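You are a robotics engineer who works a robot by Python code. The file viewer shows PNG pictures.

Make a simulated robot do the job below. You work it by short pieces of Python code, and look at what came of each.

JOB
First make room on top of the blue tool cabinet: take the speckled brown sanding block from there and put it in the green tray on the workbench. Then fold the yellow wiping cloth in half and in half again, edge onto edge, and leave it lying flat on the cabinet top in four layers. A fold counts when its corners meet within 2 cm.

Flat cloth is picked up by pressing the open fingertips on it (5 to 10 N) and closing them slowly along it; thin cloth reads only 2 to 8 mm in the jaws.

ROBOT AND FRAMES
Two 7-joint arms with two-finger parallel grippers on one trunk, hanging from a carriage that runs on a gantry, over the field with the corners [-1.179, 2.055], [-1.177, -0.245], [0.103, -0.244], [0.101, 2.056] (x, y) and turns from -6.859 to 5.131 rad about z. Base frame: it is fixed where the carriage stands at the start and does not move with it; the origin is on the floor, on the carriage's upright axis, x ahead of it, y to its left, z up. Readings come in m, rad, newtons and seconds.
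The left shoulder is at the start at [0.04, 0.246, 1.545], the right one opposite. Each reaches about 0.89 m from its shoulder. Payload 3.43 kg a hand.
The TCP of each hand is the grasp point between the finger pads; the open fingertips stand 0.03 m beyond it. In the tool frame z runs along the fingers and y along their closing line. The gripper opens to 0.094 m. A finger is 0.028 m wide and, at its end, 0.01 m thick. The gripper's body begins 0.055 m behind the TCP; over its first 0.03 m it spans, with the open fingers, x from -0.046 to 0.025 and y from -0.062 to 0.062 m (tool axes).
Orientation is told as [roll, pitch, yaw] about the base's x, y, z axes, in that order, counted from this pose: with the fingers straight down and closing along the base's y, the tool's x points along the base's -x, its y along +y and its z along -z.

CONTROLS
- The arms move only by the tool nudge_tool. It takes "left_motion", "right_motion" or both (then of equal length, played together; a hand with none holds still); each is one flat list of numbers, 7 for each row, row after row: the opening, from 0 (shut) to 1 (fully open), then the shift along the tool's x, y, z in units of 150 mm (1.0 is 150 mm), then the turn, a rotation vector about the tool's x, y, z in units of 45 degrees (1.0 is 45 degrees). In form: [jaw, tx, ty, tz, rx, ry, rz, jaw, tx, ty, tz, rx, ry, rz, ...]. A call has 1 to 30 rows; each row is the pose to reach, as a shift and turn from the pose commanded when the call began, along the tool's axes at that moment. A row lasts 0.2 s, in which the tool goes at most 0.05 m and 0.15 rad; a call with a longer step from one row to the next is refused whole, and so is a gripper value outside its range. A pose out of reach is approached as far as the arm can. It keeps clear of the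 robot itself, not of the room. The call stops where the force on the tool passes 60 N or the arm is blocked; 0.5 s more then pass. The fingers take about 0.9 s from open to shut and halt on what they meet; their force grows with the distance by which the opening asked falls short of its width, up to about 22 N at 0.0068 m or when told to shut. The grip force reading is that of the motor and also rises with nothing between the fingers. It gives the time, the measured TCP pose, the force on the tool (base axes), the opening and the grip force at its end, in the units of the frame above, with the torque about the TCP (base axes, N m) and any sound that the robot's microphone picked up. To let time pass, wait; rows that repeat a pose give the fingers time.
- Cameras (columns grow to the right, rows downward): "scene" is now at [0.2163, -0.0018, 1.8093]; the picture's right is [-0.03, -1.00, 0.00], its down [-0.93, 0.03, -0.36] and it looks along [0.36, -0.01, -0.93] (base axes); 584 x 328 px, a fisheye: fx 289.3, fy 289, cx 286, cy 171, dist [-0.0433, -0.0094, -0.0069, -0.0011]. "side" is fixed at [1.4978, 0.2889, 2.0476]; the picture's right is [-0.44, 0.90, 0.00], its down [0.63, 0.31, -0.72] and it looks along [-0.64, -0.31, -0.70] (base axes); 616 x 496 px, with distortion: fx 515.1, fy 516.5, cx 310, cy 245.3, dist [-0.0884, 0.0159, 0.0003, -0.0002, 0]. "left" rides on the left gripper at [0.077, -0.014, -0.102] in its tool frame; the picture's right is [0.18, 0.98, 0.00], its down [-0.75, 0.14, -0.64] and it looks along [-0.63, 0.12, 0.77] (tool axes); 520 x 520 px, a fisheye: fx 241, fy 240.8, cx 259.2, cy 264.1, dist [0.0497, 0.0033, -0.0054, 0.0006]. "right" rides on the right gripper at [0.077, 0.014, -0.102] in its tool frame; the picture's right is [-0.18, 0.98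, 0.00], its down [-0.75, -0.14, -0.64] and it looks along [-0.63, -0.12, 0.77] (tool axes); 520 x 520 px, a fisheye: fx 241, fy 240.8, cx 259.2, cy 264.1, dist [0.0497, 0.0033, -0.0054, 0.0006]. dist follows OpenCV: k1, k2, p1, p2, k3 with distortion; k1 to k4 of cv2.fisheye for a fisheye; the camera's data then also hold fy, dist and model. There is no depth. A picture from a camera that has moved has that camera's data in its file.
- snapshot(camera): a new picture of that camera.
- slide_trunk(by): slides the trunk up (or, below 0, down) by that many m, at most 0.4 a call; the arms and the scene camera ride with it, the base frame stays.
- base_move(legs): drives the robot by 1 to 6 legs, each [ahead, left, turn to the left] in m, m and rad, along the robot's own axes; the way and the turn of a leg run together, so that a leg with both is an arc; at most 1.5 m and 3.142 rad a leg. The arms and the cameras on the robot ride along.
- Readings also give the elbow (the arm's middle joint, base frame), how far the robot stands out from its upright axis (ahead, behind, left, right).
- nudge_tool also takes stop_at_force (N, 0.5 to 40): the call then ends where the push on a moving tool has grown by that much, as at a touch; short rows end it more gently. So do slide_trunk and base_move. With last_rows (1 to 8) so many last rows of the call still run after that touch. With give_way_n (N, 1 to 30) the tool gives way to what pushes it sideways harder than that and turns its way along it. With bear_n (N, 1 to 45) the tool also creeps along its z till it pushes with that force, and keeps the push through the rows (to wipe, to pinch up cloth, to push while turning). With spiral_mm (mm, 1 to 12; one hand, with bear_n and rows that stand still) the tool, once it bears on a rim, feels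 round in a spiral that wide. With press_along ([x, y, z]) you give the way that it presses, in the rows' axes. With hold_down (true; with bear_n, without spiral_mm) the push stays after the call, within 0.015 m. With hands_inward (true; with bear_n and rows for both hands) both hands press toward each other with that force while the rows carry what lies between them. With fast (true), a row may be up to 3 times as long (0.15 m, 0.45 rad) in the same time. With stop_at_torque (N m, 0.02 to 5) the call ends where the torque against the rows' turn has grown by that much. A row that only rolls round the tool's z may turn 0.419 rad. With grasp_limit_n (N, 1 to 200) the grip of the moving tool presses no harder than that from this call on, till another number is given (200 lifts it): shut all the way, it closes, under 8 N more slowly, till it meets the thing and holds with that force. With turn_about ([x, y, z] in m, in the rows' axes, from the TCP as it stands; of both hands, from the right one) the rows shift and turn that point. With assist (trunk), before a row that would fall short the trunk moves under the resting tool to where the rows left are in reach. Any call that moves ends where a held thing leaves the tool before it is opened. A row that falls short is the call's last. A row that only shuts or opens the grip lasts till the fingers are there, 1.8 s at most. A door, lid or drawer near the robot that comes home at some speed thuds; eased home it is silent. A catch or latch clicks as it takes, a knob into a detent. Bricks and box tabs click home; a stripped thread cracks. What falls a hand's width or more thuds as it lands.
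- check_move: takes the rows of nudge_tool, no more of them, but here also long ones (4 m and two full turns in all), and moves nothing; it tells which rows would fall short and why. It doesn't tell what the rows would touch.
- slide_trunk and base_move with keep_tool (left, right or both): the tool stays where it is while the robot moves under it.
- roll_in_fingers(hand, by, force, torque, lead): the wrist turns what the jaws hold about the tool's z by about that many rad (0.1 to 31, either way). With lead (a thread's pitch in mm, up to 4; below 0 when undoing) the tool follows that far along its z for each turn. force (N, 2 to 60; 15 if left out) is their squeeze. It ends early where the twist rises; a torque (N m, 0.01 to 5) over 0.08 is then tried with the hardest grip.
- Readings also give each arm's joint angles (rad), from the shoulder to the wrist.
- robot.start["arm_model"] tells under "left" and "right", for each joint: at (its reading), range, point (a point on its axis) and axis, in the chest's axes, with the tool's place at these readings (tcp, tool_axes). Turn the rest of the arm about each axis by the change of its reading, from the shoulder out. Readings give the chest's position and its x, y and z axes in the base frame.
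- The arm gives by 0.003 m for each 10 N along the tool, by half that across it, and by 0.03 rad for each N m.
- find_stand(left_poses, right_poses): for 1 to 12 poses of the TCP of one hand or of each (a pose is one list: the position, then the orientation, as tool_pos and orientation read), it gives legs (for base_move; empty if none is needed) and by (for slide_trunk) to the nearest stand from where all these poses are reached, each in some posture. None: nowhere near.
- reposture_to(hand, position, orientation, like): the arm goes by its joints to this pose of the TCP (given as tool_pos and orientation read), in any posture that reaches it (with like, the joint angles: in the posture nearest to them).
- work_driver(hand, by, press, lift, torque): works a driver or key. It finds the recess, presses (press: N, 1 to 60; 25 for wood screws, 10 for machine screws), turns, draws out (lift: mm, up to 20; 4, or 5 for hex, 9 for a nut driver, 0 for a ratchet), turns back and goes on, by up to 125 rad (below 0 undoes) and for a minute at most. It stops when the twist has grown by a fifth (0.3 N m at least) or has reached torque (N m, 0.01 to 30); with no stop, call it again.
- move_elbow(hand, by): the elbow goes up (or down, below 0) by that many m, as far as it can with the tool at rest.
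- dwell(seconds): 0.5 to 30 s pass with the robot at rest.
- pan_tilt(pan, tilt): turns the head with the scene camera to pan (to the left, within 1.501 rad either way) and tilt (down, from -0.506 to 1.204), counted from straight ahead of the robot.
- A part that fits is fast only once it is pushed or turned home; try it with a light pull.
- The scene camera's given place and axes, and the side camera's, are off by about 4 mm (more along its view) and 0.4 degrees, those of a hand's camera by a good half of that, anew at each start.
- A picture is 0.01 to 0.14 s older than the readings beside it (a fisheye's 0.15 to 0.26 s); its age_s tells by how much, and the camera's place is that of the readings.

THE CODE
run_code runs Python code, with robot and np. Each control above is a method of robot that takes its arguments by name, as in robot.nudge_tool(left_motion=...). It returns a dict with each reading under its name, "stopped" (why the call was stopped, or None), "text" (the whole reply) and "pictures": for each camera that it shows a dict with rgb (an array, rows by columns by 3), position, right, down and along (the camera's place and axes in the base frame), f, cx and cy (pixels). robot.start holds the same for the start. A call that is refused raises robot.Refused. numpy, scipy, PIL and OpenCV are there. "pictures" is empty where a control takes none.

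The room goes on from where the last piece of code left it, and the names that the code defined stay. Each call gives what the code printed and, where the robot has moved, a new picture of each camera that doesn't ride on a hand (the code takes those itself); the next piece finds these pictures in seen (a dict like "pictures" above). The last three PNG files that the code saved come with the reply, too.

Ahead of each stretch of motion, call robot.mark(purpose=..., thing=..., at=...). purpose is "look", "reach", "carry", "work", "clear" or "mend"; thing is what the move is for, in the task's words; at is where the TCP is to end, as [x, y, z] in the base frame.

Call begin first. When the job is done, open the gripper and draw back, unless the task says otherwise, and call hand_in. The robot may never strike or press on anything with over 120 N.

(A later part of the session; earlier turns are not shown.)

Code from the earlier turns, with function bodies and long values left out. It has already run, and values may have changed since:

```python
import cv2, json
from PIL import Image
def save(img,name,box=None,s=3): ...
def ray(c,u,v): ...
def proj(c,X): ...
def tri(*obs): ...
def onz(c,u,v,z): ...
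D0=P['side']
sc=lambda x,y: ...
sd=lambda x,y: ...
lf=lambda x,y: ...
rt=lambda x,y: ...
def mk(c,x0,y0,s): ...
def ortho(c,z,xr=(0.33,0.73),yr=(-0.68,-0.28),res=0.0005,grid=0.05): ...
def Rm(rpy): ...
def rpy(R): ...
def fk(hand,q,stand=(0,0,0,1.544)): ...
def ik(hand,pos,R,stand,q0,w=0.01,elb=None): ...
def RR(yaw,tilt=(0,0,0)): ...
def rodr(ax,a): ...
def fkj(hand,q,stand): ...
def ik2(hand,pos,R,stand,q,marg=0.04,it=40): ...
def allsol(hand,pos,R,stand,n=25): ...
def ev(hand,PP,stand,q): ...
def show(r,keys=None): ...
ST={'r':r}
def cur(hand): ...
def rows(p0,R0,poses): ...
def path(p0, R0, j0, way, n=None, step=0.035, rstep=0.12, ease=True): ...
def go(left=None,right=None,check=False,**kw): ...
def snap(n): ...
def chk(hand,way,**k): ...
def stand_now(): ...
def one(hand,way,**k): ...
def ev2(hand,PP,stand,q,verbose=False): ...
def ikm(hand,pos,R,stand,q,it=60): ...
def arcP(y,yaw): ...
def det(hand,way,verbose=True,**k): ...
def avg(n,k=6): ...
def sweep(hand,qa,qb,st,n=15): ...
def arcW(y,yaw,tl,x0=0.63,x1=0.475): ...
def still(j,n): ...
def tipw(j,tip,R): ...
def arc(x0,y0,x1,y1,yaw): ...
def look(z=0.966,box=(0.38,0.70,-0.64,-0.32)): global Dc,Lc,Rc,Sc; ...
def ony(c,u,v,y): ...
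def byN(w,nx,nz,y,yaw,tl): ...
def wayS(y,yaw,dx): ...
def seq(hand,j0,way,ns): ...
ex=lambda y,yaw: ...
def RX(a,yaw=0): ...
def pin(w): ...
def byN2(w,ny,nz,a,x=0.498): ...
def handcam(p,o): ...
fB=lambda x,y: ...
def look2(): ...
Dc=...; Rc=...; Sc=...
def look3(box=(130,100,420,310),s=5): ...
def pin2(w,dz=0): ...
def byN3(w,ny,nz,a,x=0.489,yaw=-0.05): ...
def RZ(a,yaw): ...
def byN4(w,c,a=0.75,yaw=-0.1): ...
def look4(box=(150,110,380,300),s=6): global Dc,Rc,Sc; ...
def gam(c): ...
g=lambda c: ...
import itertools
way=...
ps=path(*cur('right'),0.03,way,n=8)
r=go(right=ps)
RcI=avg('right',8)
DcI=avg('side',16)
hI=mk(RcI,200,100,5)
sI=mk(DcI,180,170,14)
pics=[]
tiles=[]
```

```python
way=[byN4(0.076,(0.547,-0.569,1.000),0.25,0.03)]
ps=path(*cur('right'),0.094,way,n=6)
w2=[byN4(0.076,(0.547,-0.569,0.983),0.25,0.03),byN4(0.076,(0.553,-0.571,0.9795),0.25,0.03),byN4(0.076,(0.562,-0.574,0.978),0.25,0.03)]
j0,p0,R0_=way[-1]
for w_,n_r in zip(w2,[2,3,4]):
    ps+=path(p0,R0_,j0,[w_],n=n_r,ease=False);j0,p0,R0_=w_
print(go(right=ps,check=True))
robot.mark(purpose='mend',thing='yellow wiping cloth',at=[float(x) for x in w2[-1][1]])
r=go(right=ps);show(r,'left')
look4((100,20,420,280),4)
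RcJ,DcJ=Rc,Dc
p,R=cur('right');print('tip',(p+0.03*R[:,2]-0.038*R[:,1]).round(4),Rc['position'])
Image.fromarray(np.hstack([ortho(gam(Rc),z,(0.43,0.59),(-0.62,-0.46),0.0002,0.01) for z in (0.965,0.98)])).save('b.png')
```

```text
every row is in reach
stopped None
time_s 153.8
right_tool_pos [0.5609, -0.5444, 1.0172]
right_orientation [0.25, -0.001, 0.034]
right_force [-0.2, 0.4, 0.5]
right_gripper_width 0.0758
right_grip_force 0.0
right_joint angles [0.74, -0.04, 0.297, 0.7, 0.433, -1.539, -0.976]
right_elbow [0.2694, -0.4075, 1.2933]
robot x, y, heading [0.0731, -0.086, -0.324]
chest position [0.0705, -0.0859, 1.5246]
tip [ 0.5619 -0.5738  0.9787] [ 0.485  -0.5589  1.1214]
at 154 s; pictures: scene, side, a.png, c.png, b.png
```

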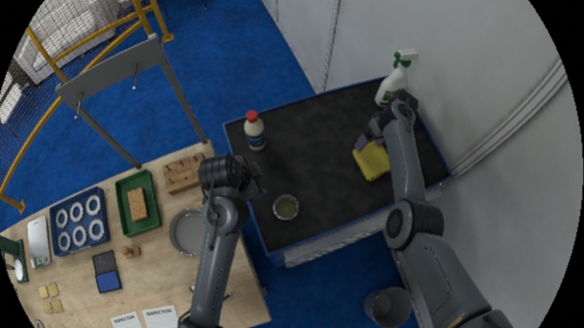

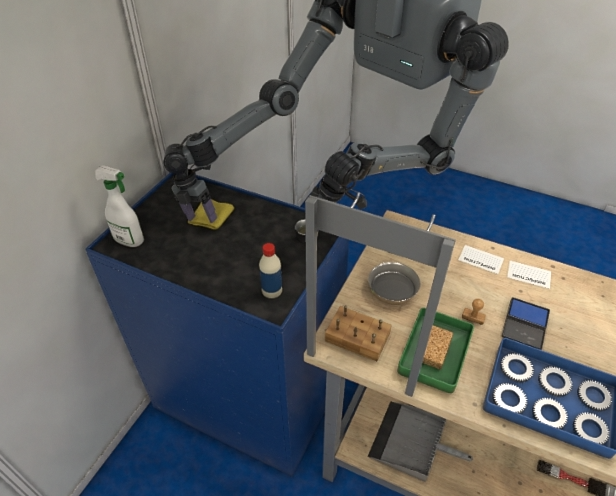

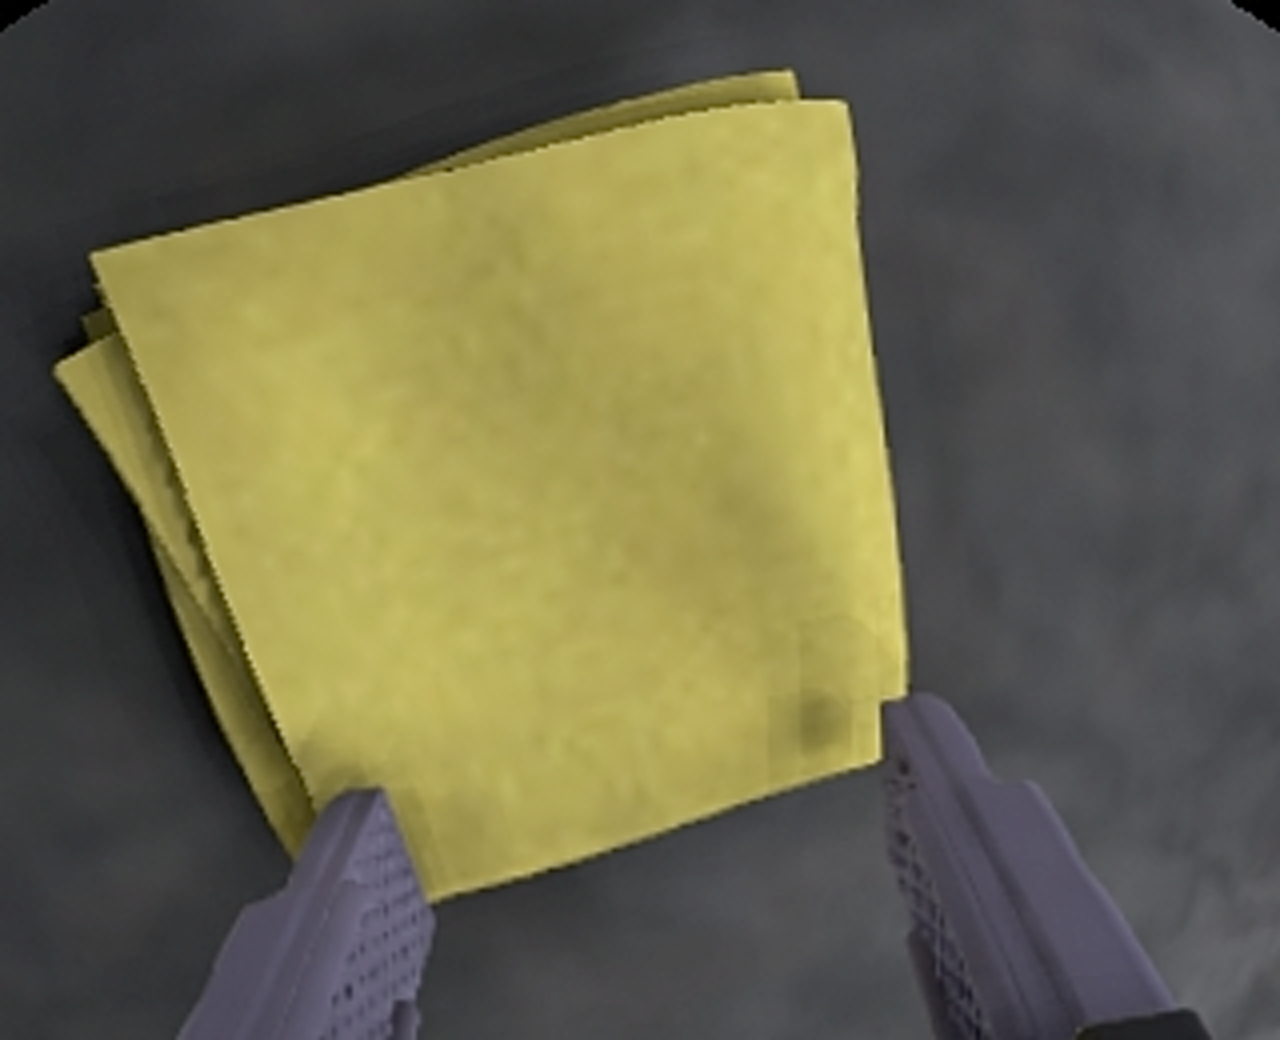

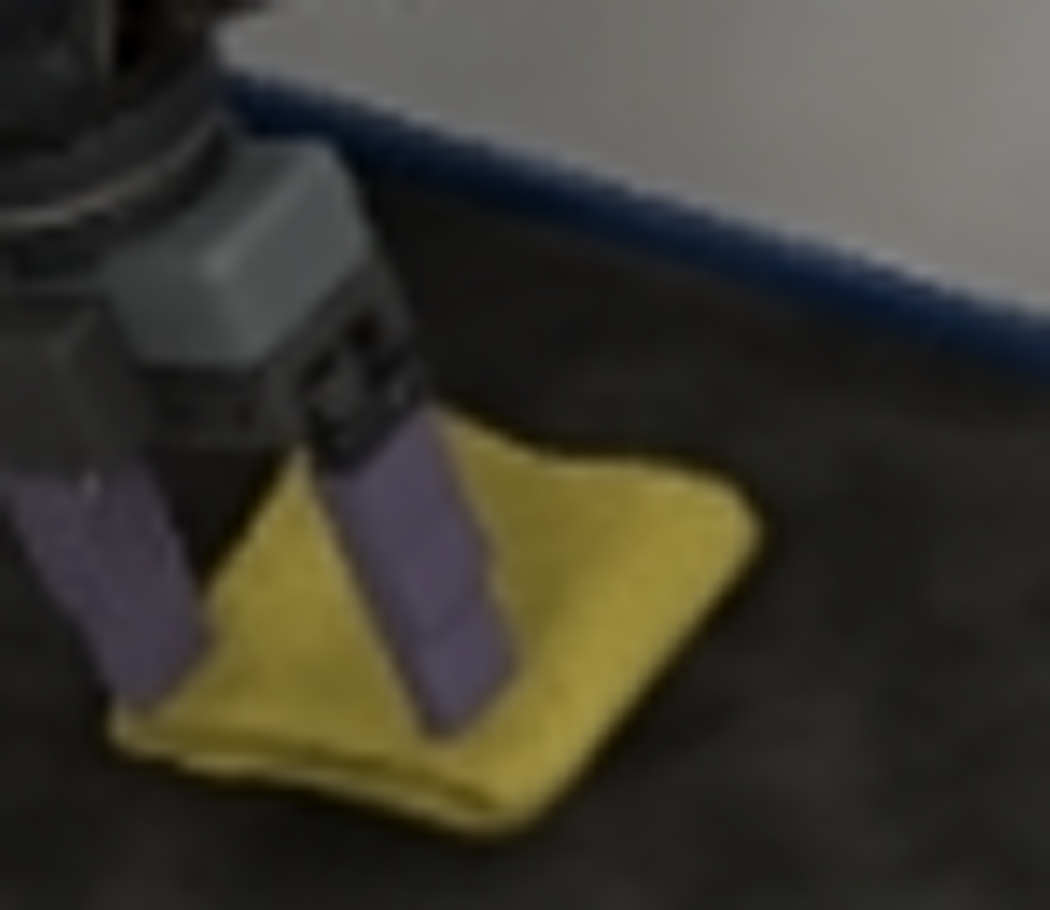

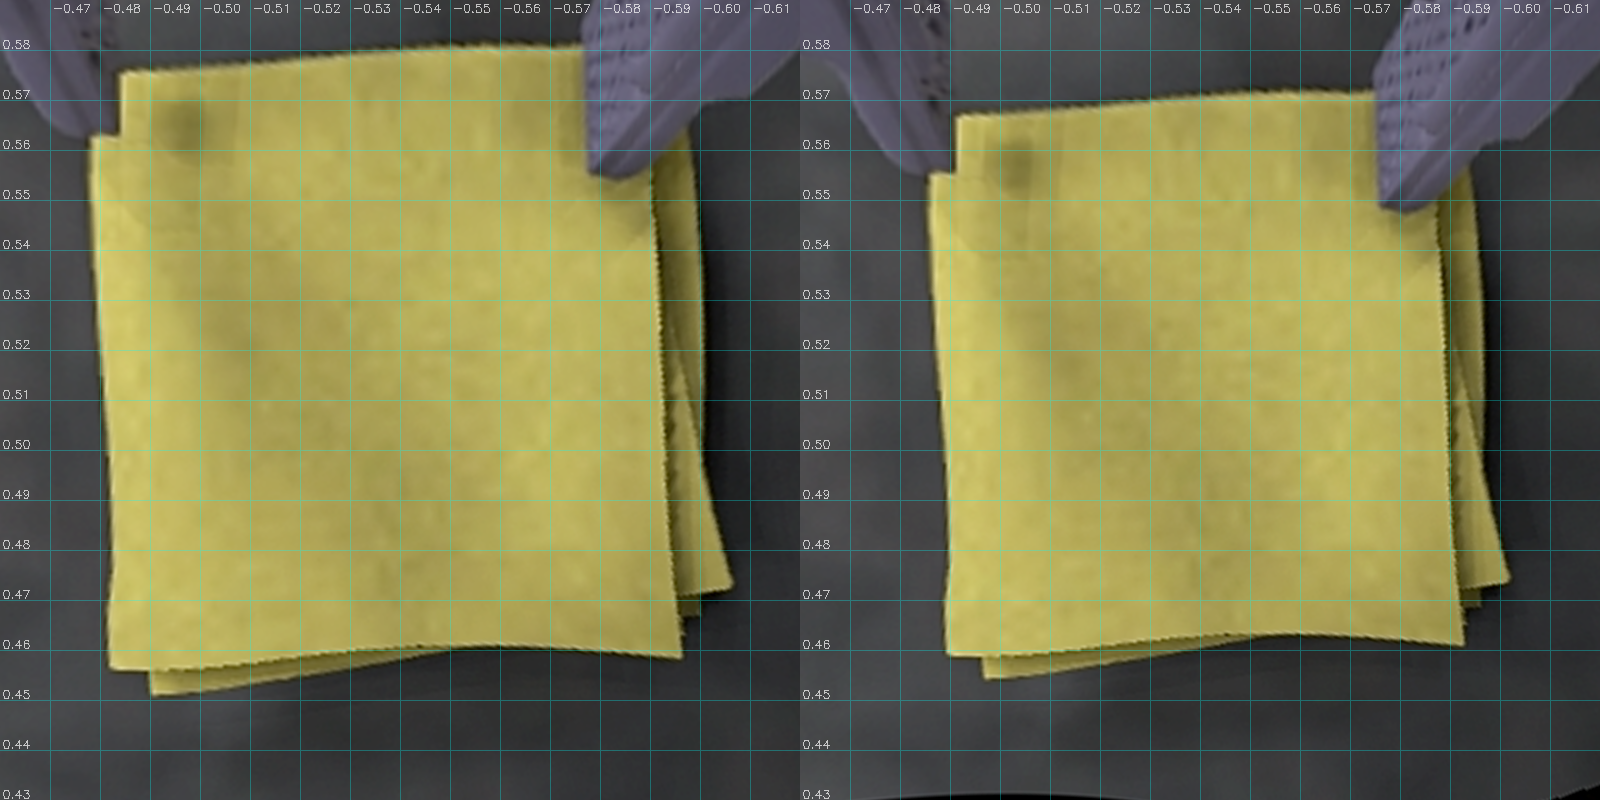

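```python
way=[byN4(0.076,(0.562,-0.574,0.9765),0.0,0.09)]
ps=seq('right',0.076,way,[4])
print(go(right=ps,check=True))
robot.mark(purpose='work',thing='yellow wiping cloth',at=[0.5586,-0.536,1.003])
r=go(right=ps)
r=robot.nudge_tool(right_motion=still(0.076,5),bear_n=8);ST['r']=r;show(r,'left')
way=[tipw(0.076,[0.5586,-0.537,0.995],RX(0,0.09)),tipw(0.085,[0.546,-0.556,1.02],RX(0,0.07)),tipw(0.094,[0.530,-0.580,1.04],RX(0,0.05))]
ps=path(*cur('right'),0.076,way,n=8)
robot.mark(purpose='clear',thing='yellow wiping cloth',at=[float(x) for x in way[-1][1]])
r=go(right=ps);show(r,'left')
look4((180,70,420,270),5)
RcK,DcK,ScK=avg('right',8),avg('side',16),Sc
Image.fromarray(np.hstack([ortho(gam(RcK),z,(0.43,0.59),(-0.62,-0.46),0.0002,0.01) for z in (0.965,0.98)])).save('b.png')
```

```text
every row is in reach
stopped None
time_s 156.4
right_tool_pos [0.5598, -0.5358, 1.0029]
right_orientation [-0.002, -0.005, 0.092]
right_force [-0.7, 1.1, 7.6]
right_gripper_width 0.0754
right_grip_force 0.1
right_joint angles [0.611, -0.049, 0.045, 0.848, 0.518, -1.436, -0.941]
right_elbow [0.2413, -0.3857, 1.2638]
robot x, y, heading [0.073, -0.086, -0.324]
chest position [0.0706, -0.086, 1.5246]
stopped None
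time_s 158.4
right_tool_pos [0.5302, -0.5806, 1.0674]
right_orientation [0.009, 0.0, 0.046]
right_force [0.7, 0.9, 0.2]
right_gripper_width 0.0935
right_grip_force 0.0
right_joint angles [0.553, 0.066, -0.002, 1.112, 0.571, -1.691, -0.977]
right_elbow [0.2156, -0.4174, 1.2558]
robot x, y, heading [0.0731, -0.086, -0.324]
chest position [0.0704, -0.0857, 1.5246]
at 158 s; pictures: scene, side, a.png, c.png, b.png
```

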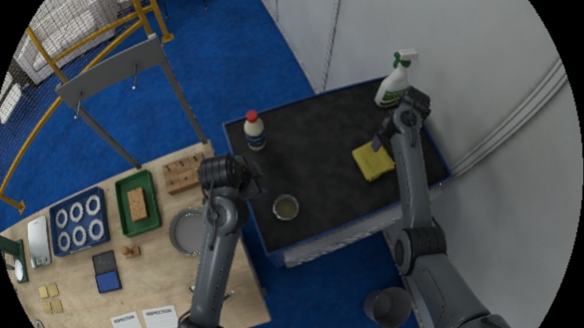

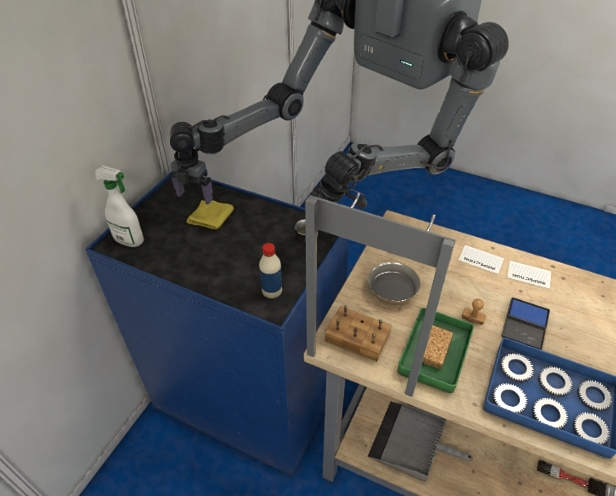

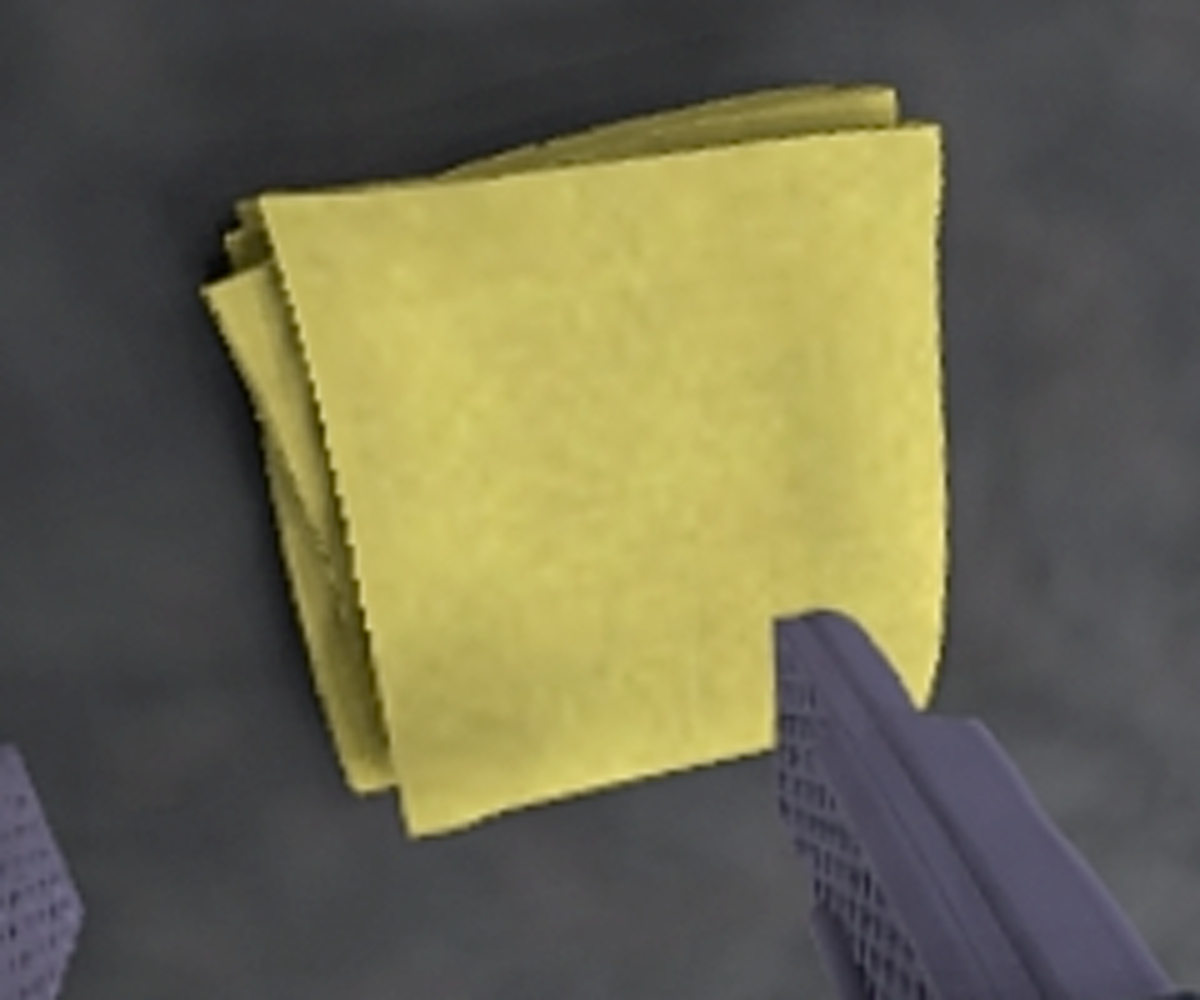

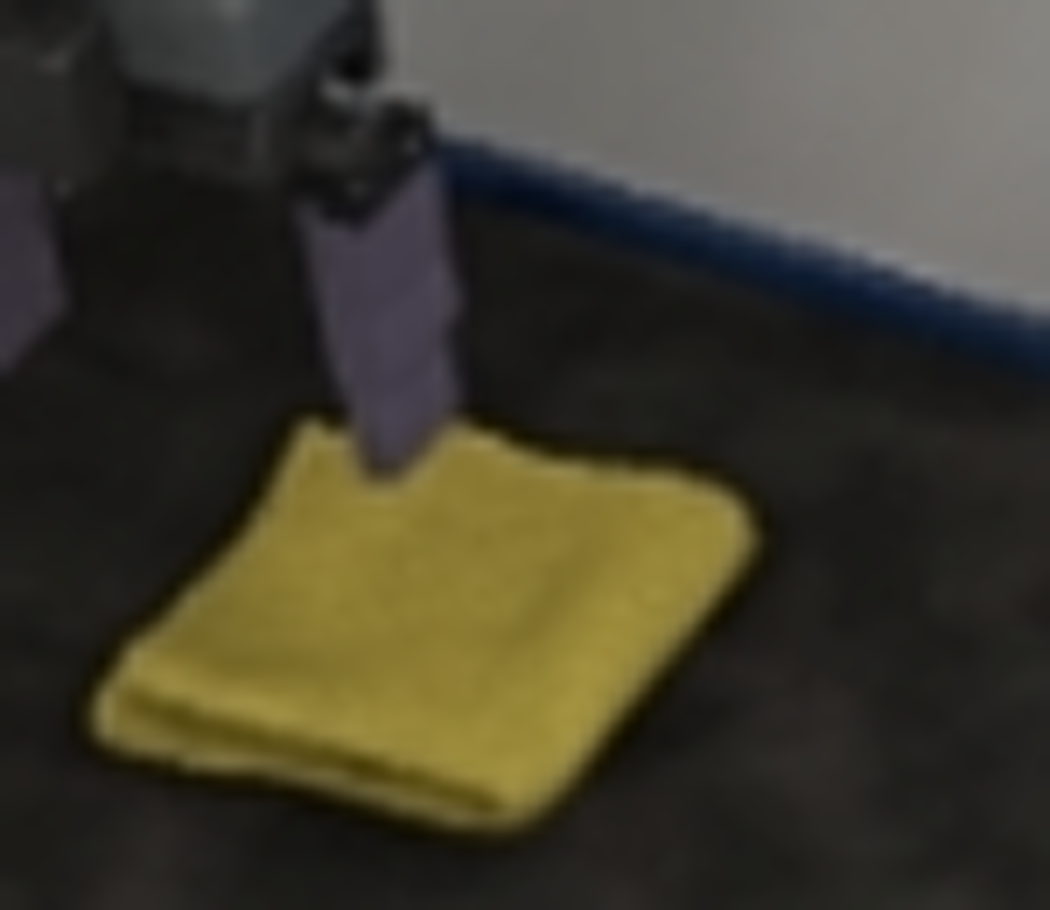

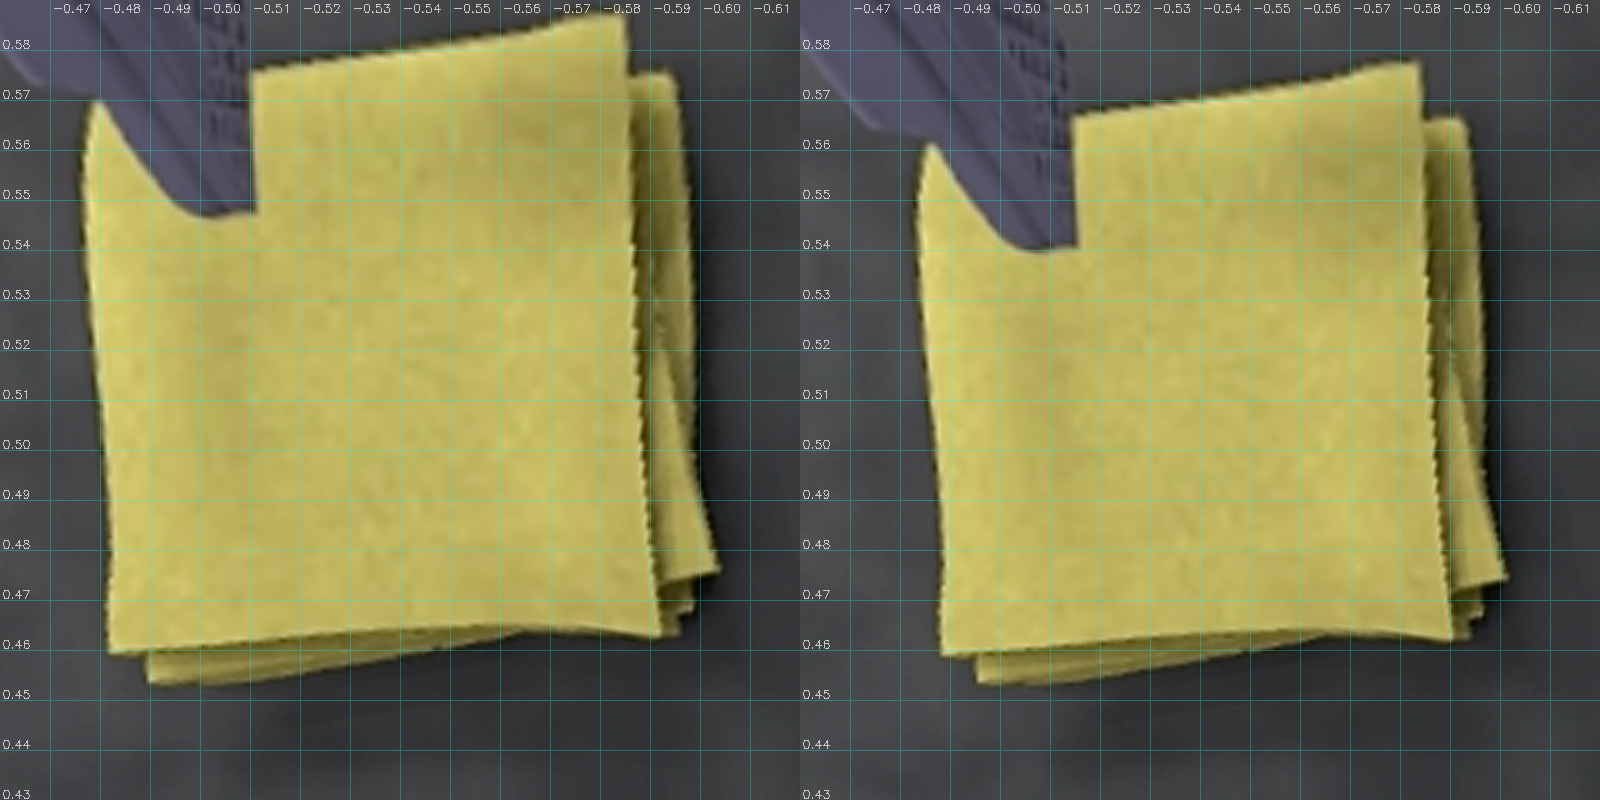

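```python
way=[tipw(0.094,[0.455,-0.652,1.045],RX(0.15,0.05))]
ps=path(*cur('right'),0.094,way,n=6)
print(go(right=ps,check=True))
robot.mark(purpose='clear',thing='yellow wiping cloth',at=[float(x) for x in way[-1][1]])
r=go(right=ps);show(r,'left')
look4((270,150,450,310),7)
RcL,DcL,ScL=avg('right',8),avg('side',16),Sc
Image.fromarray(np.hstack([cv2.resize(g(RcK)[100:140,212:252],None,fx=20,fy=20,interpolation=cv2.INTER_CUBIC),cv2.resize(g(RcL)[163:203,293:333],None,fx=20,fy=20,interpolation=cv2.INTER_CUBIC)])).save('b.png')
```

```text
every row is in reach
stopped None
time_s 160.0
right_tool_pos [0.4544, -0.6568, 1.0742]
right_orientation [0.149, -0.007, 0.047]
right_force [-0.3, 0.2, 0.7]
right_gripper_width 0.0935
right_grip_force 0.0
right_joint angles [0.504, 0.145, 0.269, 1.183, 0.48, -1.819, -1.152]
right_elbow [0.1889, -0.4458, 1.2476]
robot x, y, heading [0.073, -0.086, -0.324]
chest position [0.0704, -0.0858, 1.5246]
at 160 s; pictures: scene, side, a.png, c.png, b.png
```

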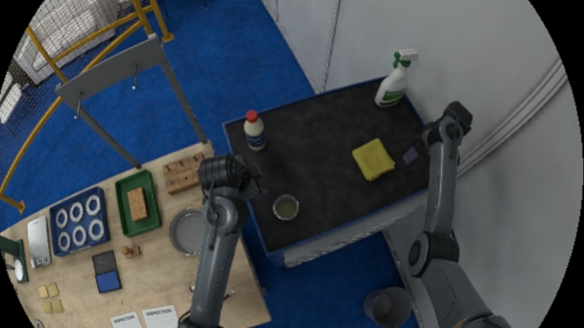

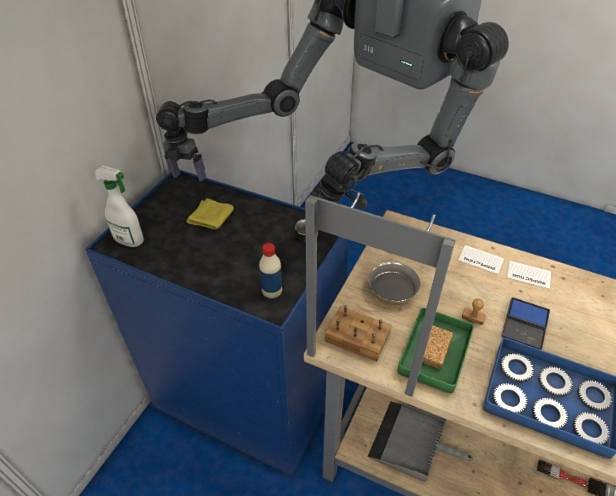

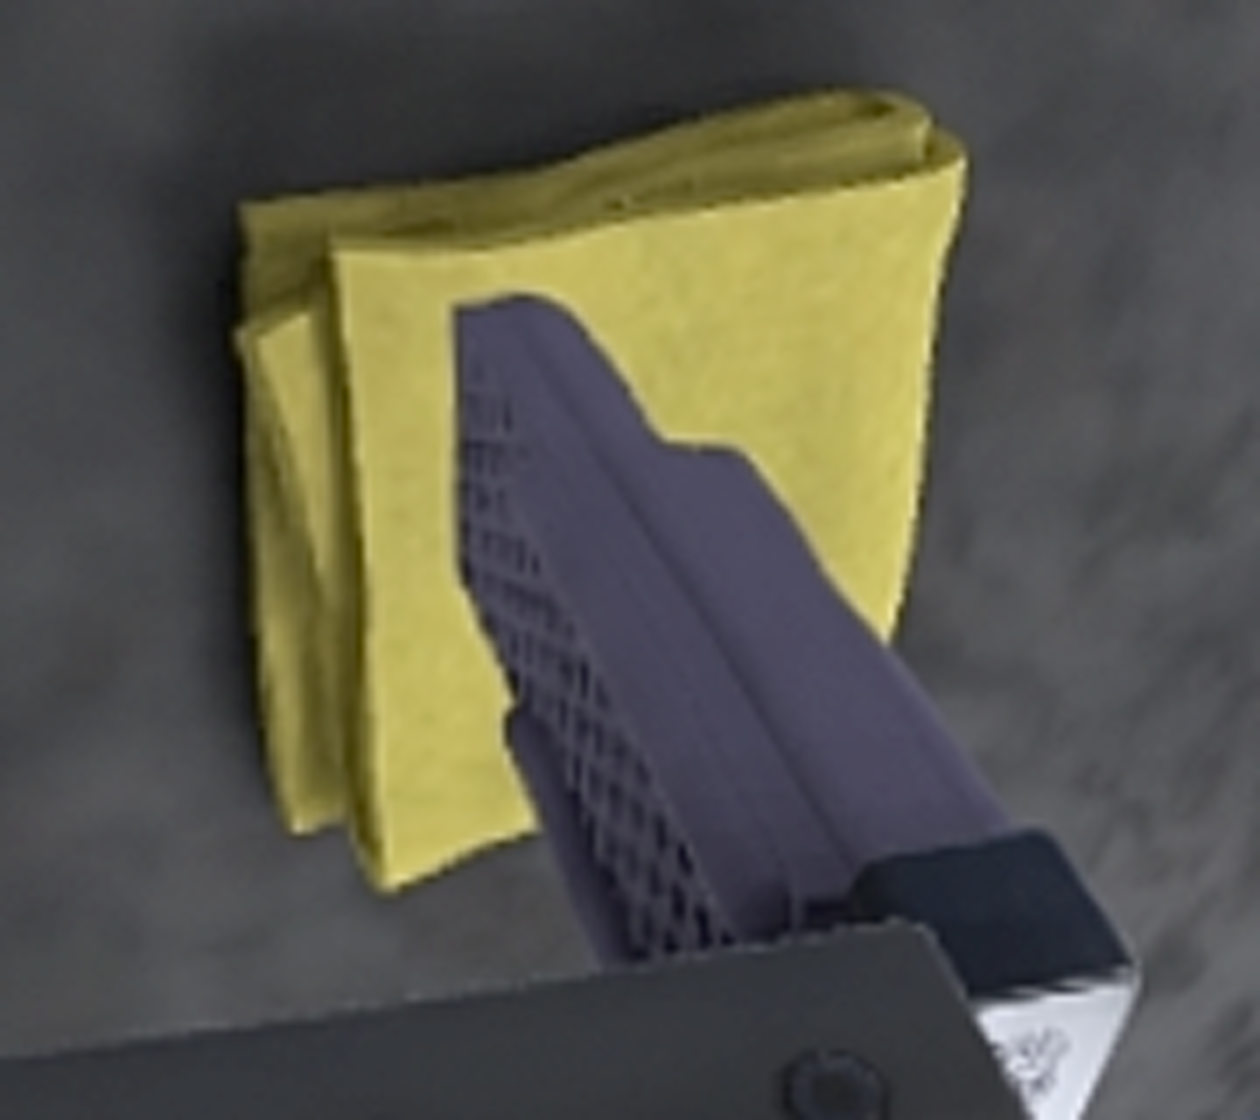

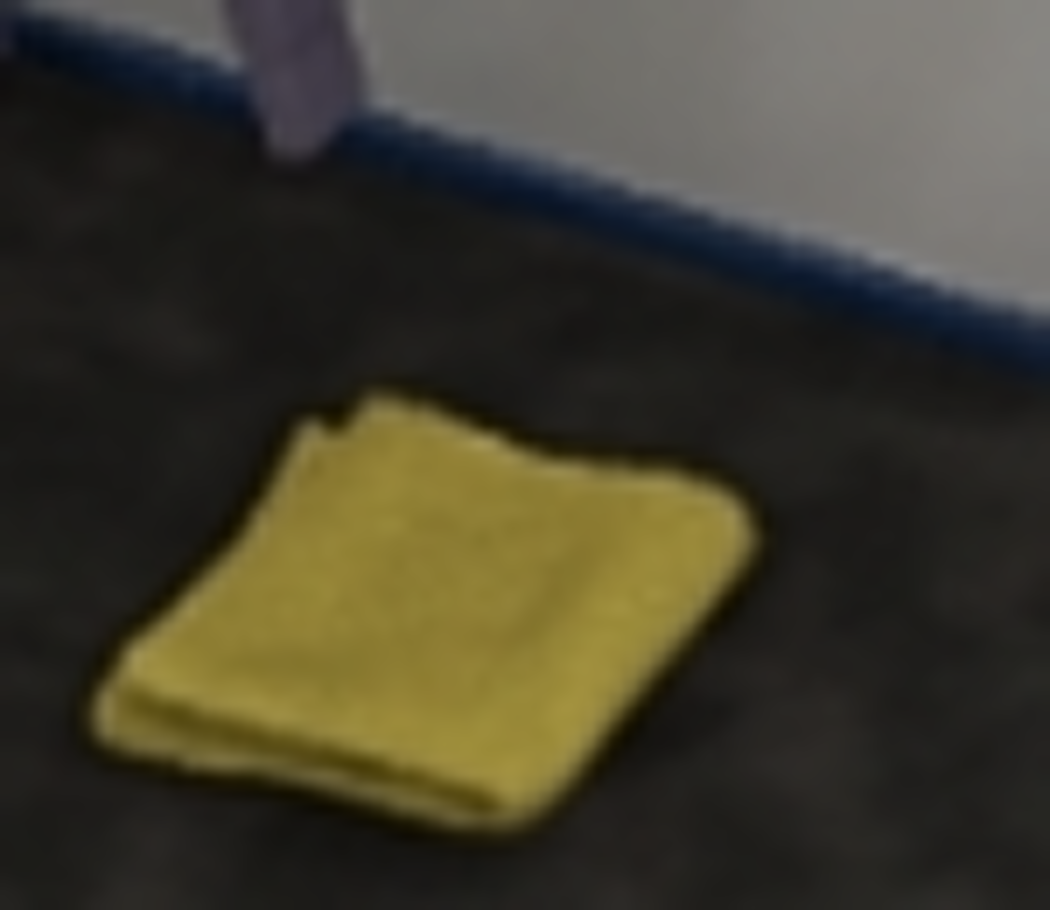

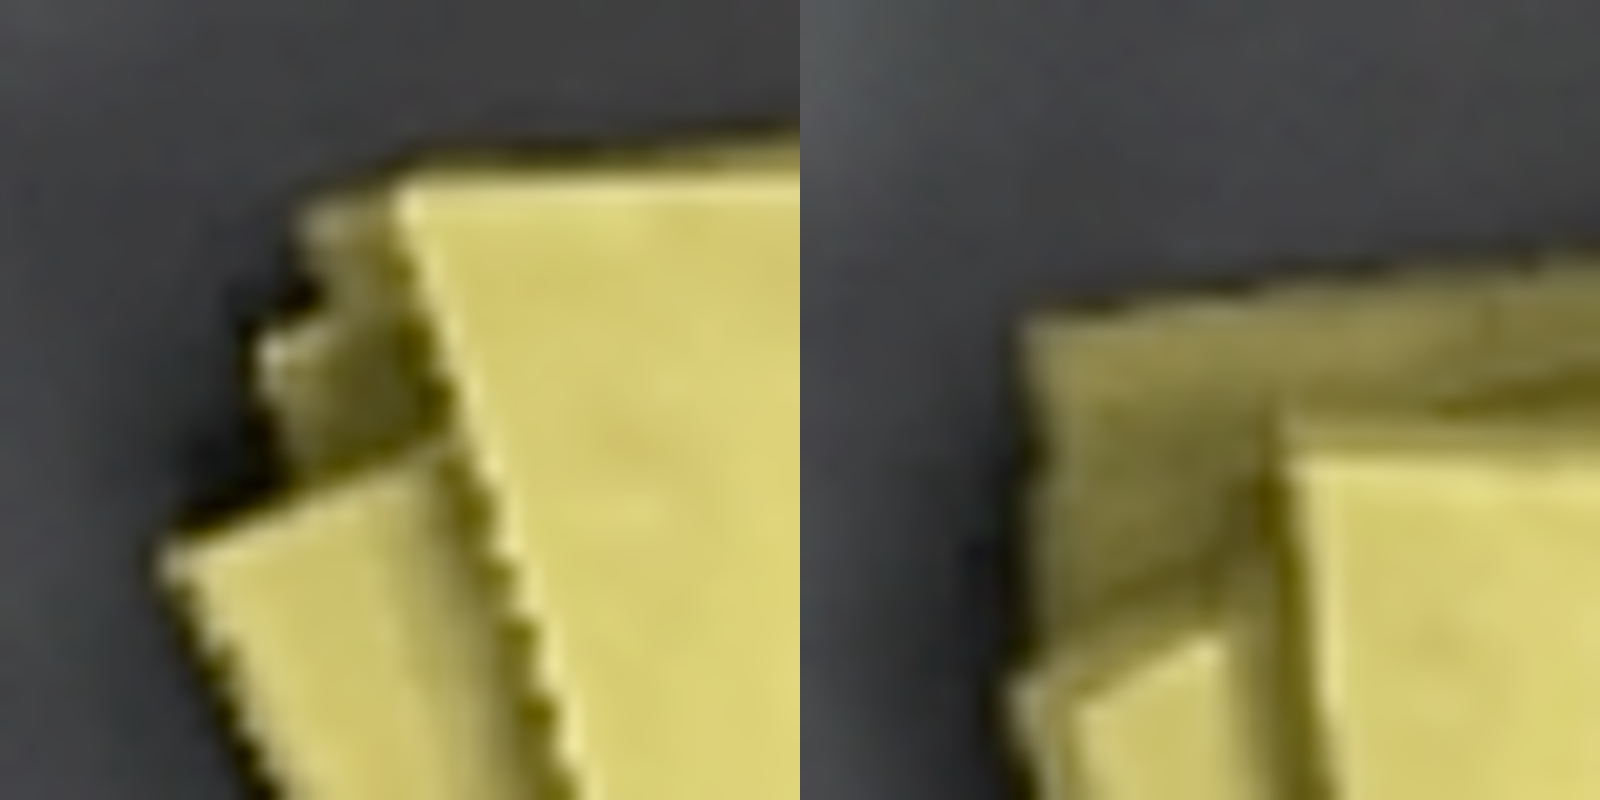

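```python
k=mk(RcK,212,100,20);l=mk(RcL,293,163,20)
Q={'C4top':tri(k(395,180),l(490,455)),'C4bot':tri(k(395,172),l(478,410)),'C3top':tri(k(185,570),l(270,712)),'C3bot':tri(k(150,555),l(205,680)),'C1bot':tri(k(300,205),l(220,315))}
for a_,v in Q.items(): print(a_,v)
C={'C1':Q['C1bot'][0]+[0,0,0.0016],'C2':onz(*k(258,335),Q['C1bot'][0][2]+0.0055),'C3':(Q['C3top'][0]+Q['C3bot'][0])/2,'C4':(Q['C4top'][0]+Q['C4bot'][0])/2}
for a_,b_ in itertools.combinations(C,2):
    d=C[a_]-C[b_];print(a_,b_,(d*1000).round(1),'xy %.1f 3d %.1f'%(1000*np.linalg.norm(d[:2]),1000*np.linalg.norm(d)))
kk=mk(RcK,180,70,5);ll=mk(RcL,270,150,7)
print('farUp',tri(kk(411,837),ll(388,890)),'farLo',tri(kk(355,793),ll(291,834)))
d=np.abs(cv2.GaussianBlur(DcL['rgb'],(3,3),0).astype(int)-cv2.GaussianBlur(np.ascontiguousarray(D0['rgb']),(3,3),0).astype(int)).max(2)
Image.fromarray(np.hstack([D0['rgb'],DcL['rgb'],np.repeat(np.clip(d*4,0,255).astype(np.uint8)[...,None],3,2)])).save('a.png')
save(DcL['rgb'],'b.png',(380,290,500,410),7)
```

```text
C4top (array([ 0.4621, -0.5906,  0.9814]), [0.0005, 0.0005])
C4bot (array([ 0.4615, -0.5905,  0.9786]), [0.0, 0.0])
C3top (array([ 0.4751, -0.601 ,  0.9785]), [0.0, 0.0])
C3bot (array([ 0.4748, -0.6029,  0.9746]), [0.0001, 0.0001])
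C1bot (array([ 0.463 , -0.5966,  0.9585]), [0.0001, 0.0001])
C1 C2 [-4.7  2.  -3.9] xy 5.1 3d 6.4
C1 C3 [-11.9   5.3 -16.4] xy 13.1 3d 21.0
C1 C4 [  1.2  -6.  -19.9] xy 6.2 3d 20.8
C2 C3 [ -7.2   3.3 -12.6] xy 8.0 3d 14.9
C2 C4 [  5.9  -8.  -16. ] xy 10.0 3d 18.9
C3 C4 [ 13.1 -11.4  -3.4] xy 17.4 3d 17.7
farUp (array([ 0.5726, -0.5829,  0.9877]), [0.0001, 0.0001]) farLo (array([ 0.5734, -0.5937,  0.9686]), [0.0, 0.0])
at 160 s; pictures: a.png, b.png
```

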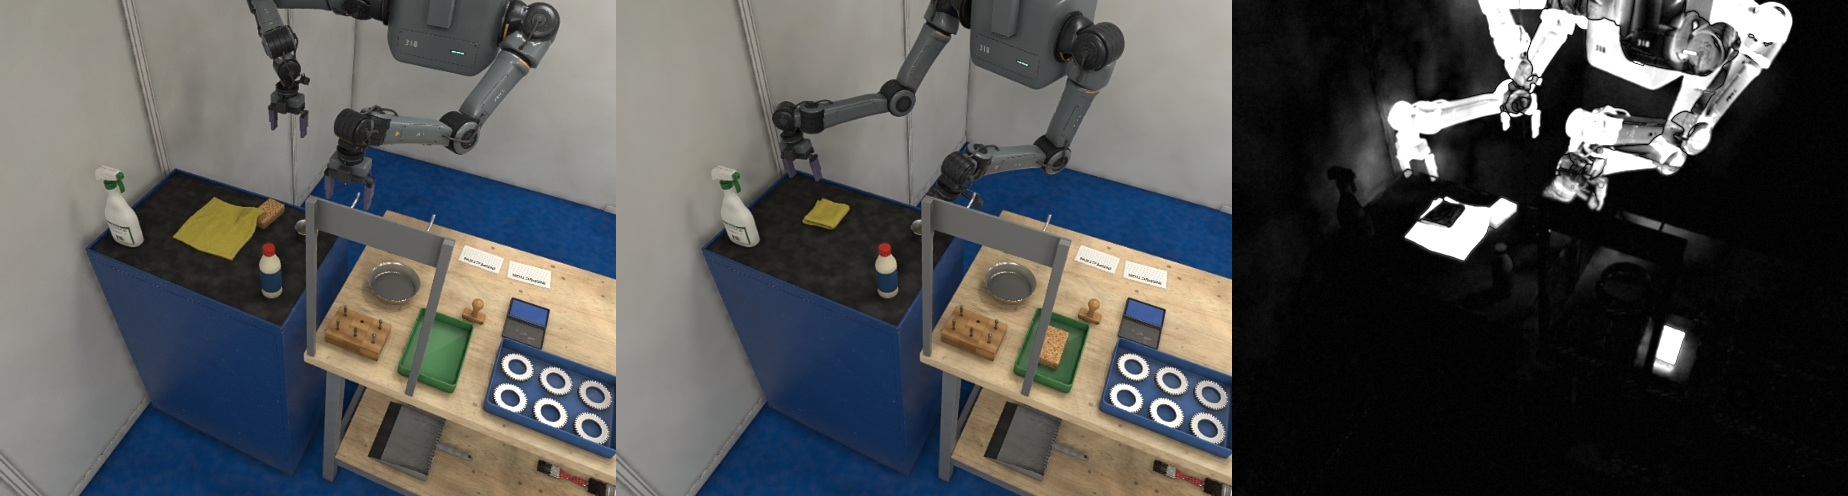

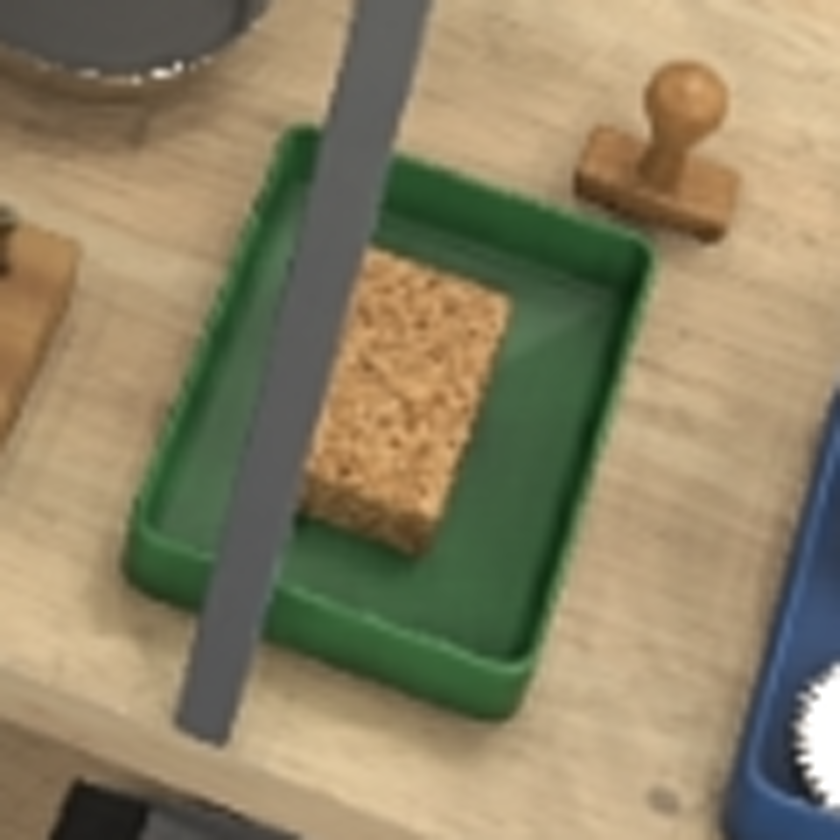

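```python
r=robot.dwell(seconds=12)
RcM,DcM=avg('right',8),avg('side',16)
Image.fromarray(np.hstack([cv2.resize(g(c_)[155:285,295:415],None,fx=6,fy=6,interpolation=cv2.INTER_CUBIC) for c_ in (RcL,RcM)])).save('a.png')
Image.fromarray(np.hstack([cv2.resize(c_['rgb'][192:235,182:240],None,fx=13,fy=13,interpolation=cv2.INTER_CUBIC) for c_ in (DcL,DcM)])).save('b.png')
d=np.abs(RcM['rgb'].astype(int)-RcL['rgb']).max(2);save(np.repeat(np.clip(d*5,0,255).astype(np.uint8)[...,None],3,2),'c.png',(295,155,415,285),6)
sM=mk(DcL,180,170,14);print(tri(k(395,180),sM(376,390)),tri(k(170,562),sM(306,418)))
```

```text
(array([ 0.4625, -0.5913,  0.9844]), [0.0016, 0.0016]) (array([ 0.4754, -0.6026,  0.9812]), [0.0018, 0.0018])
at 172 s; pictures: scene, side, a.png, b.png, c.png
```

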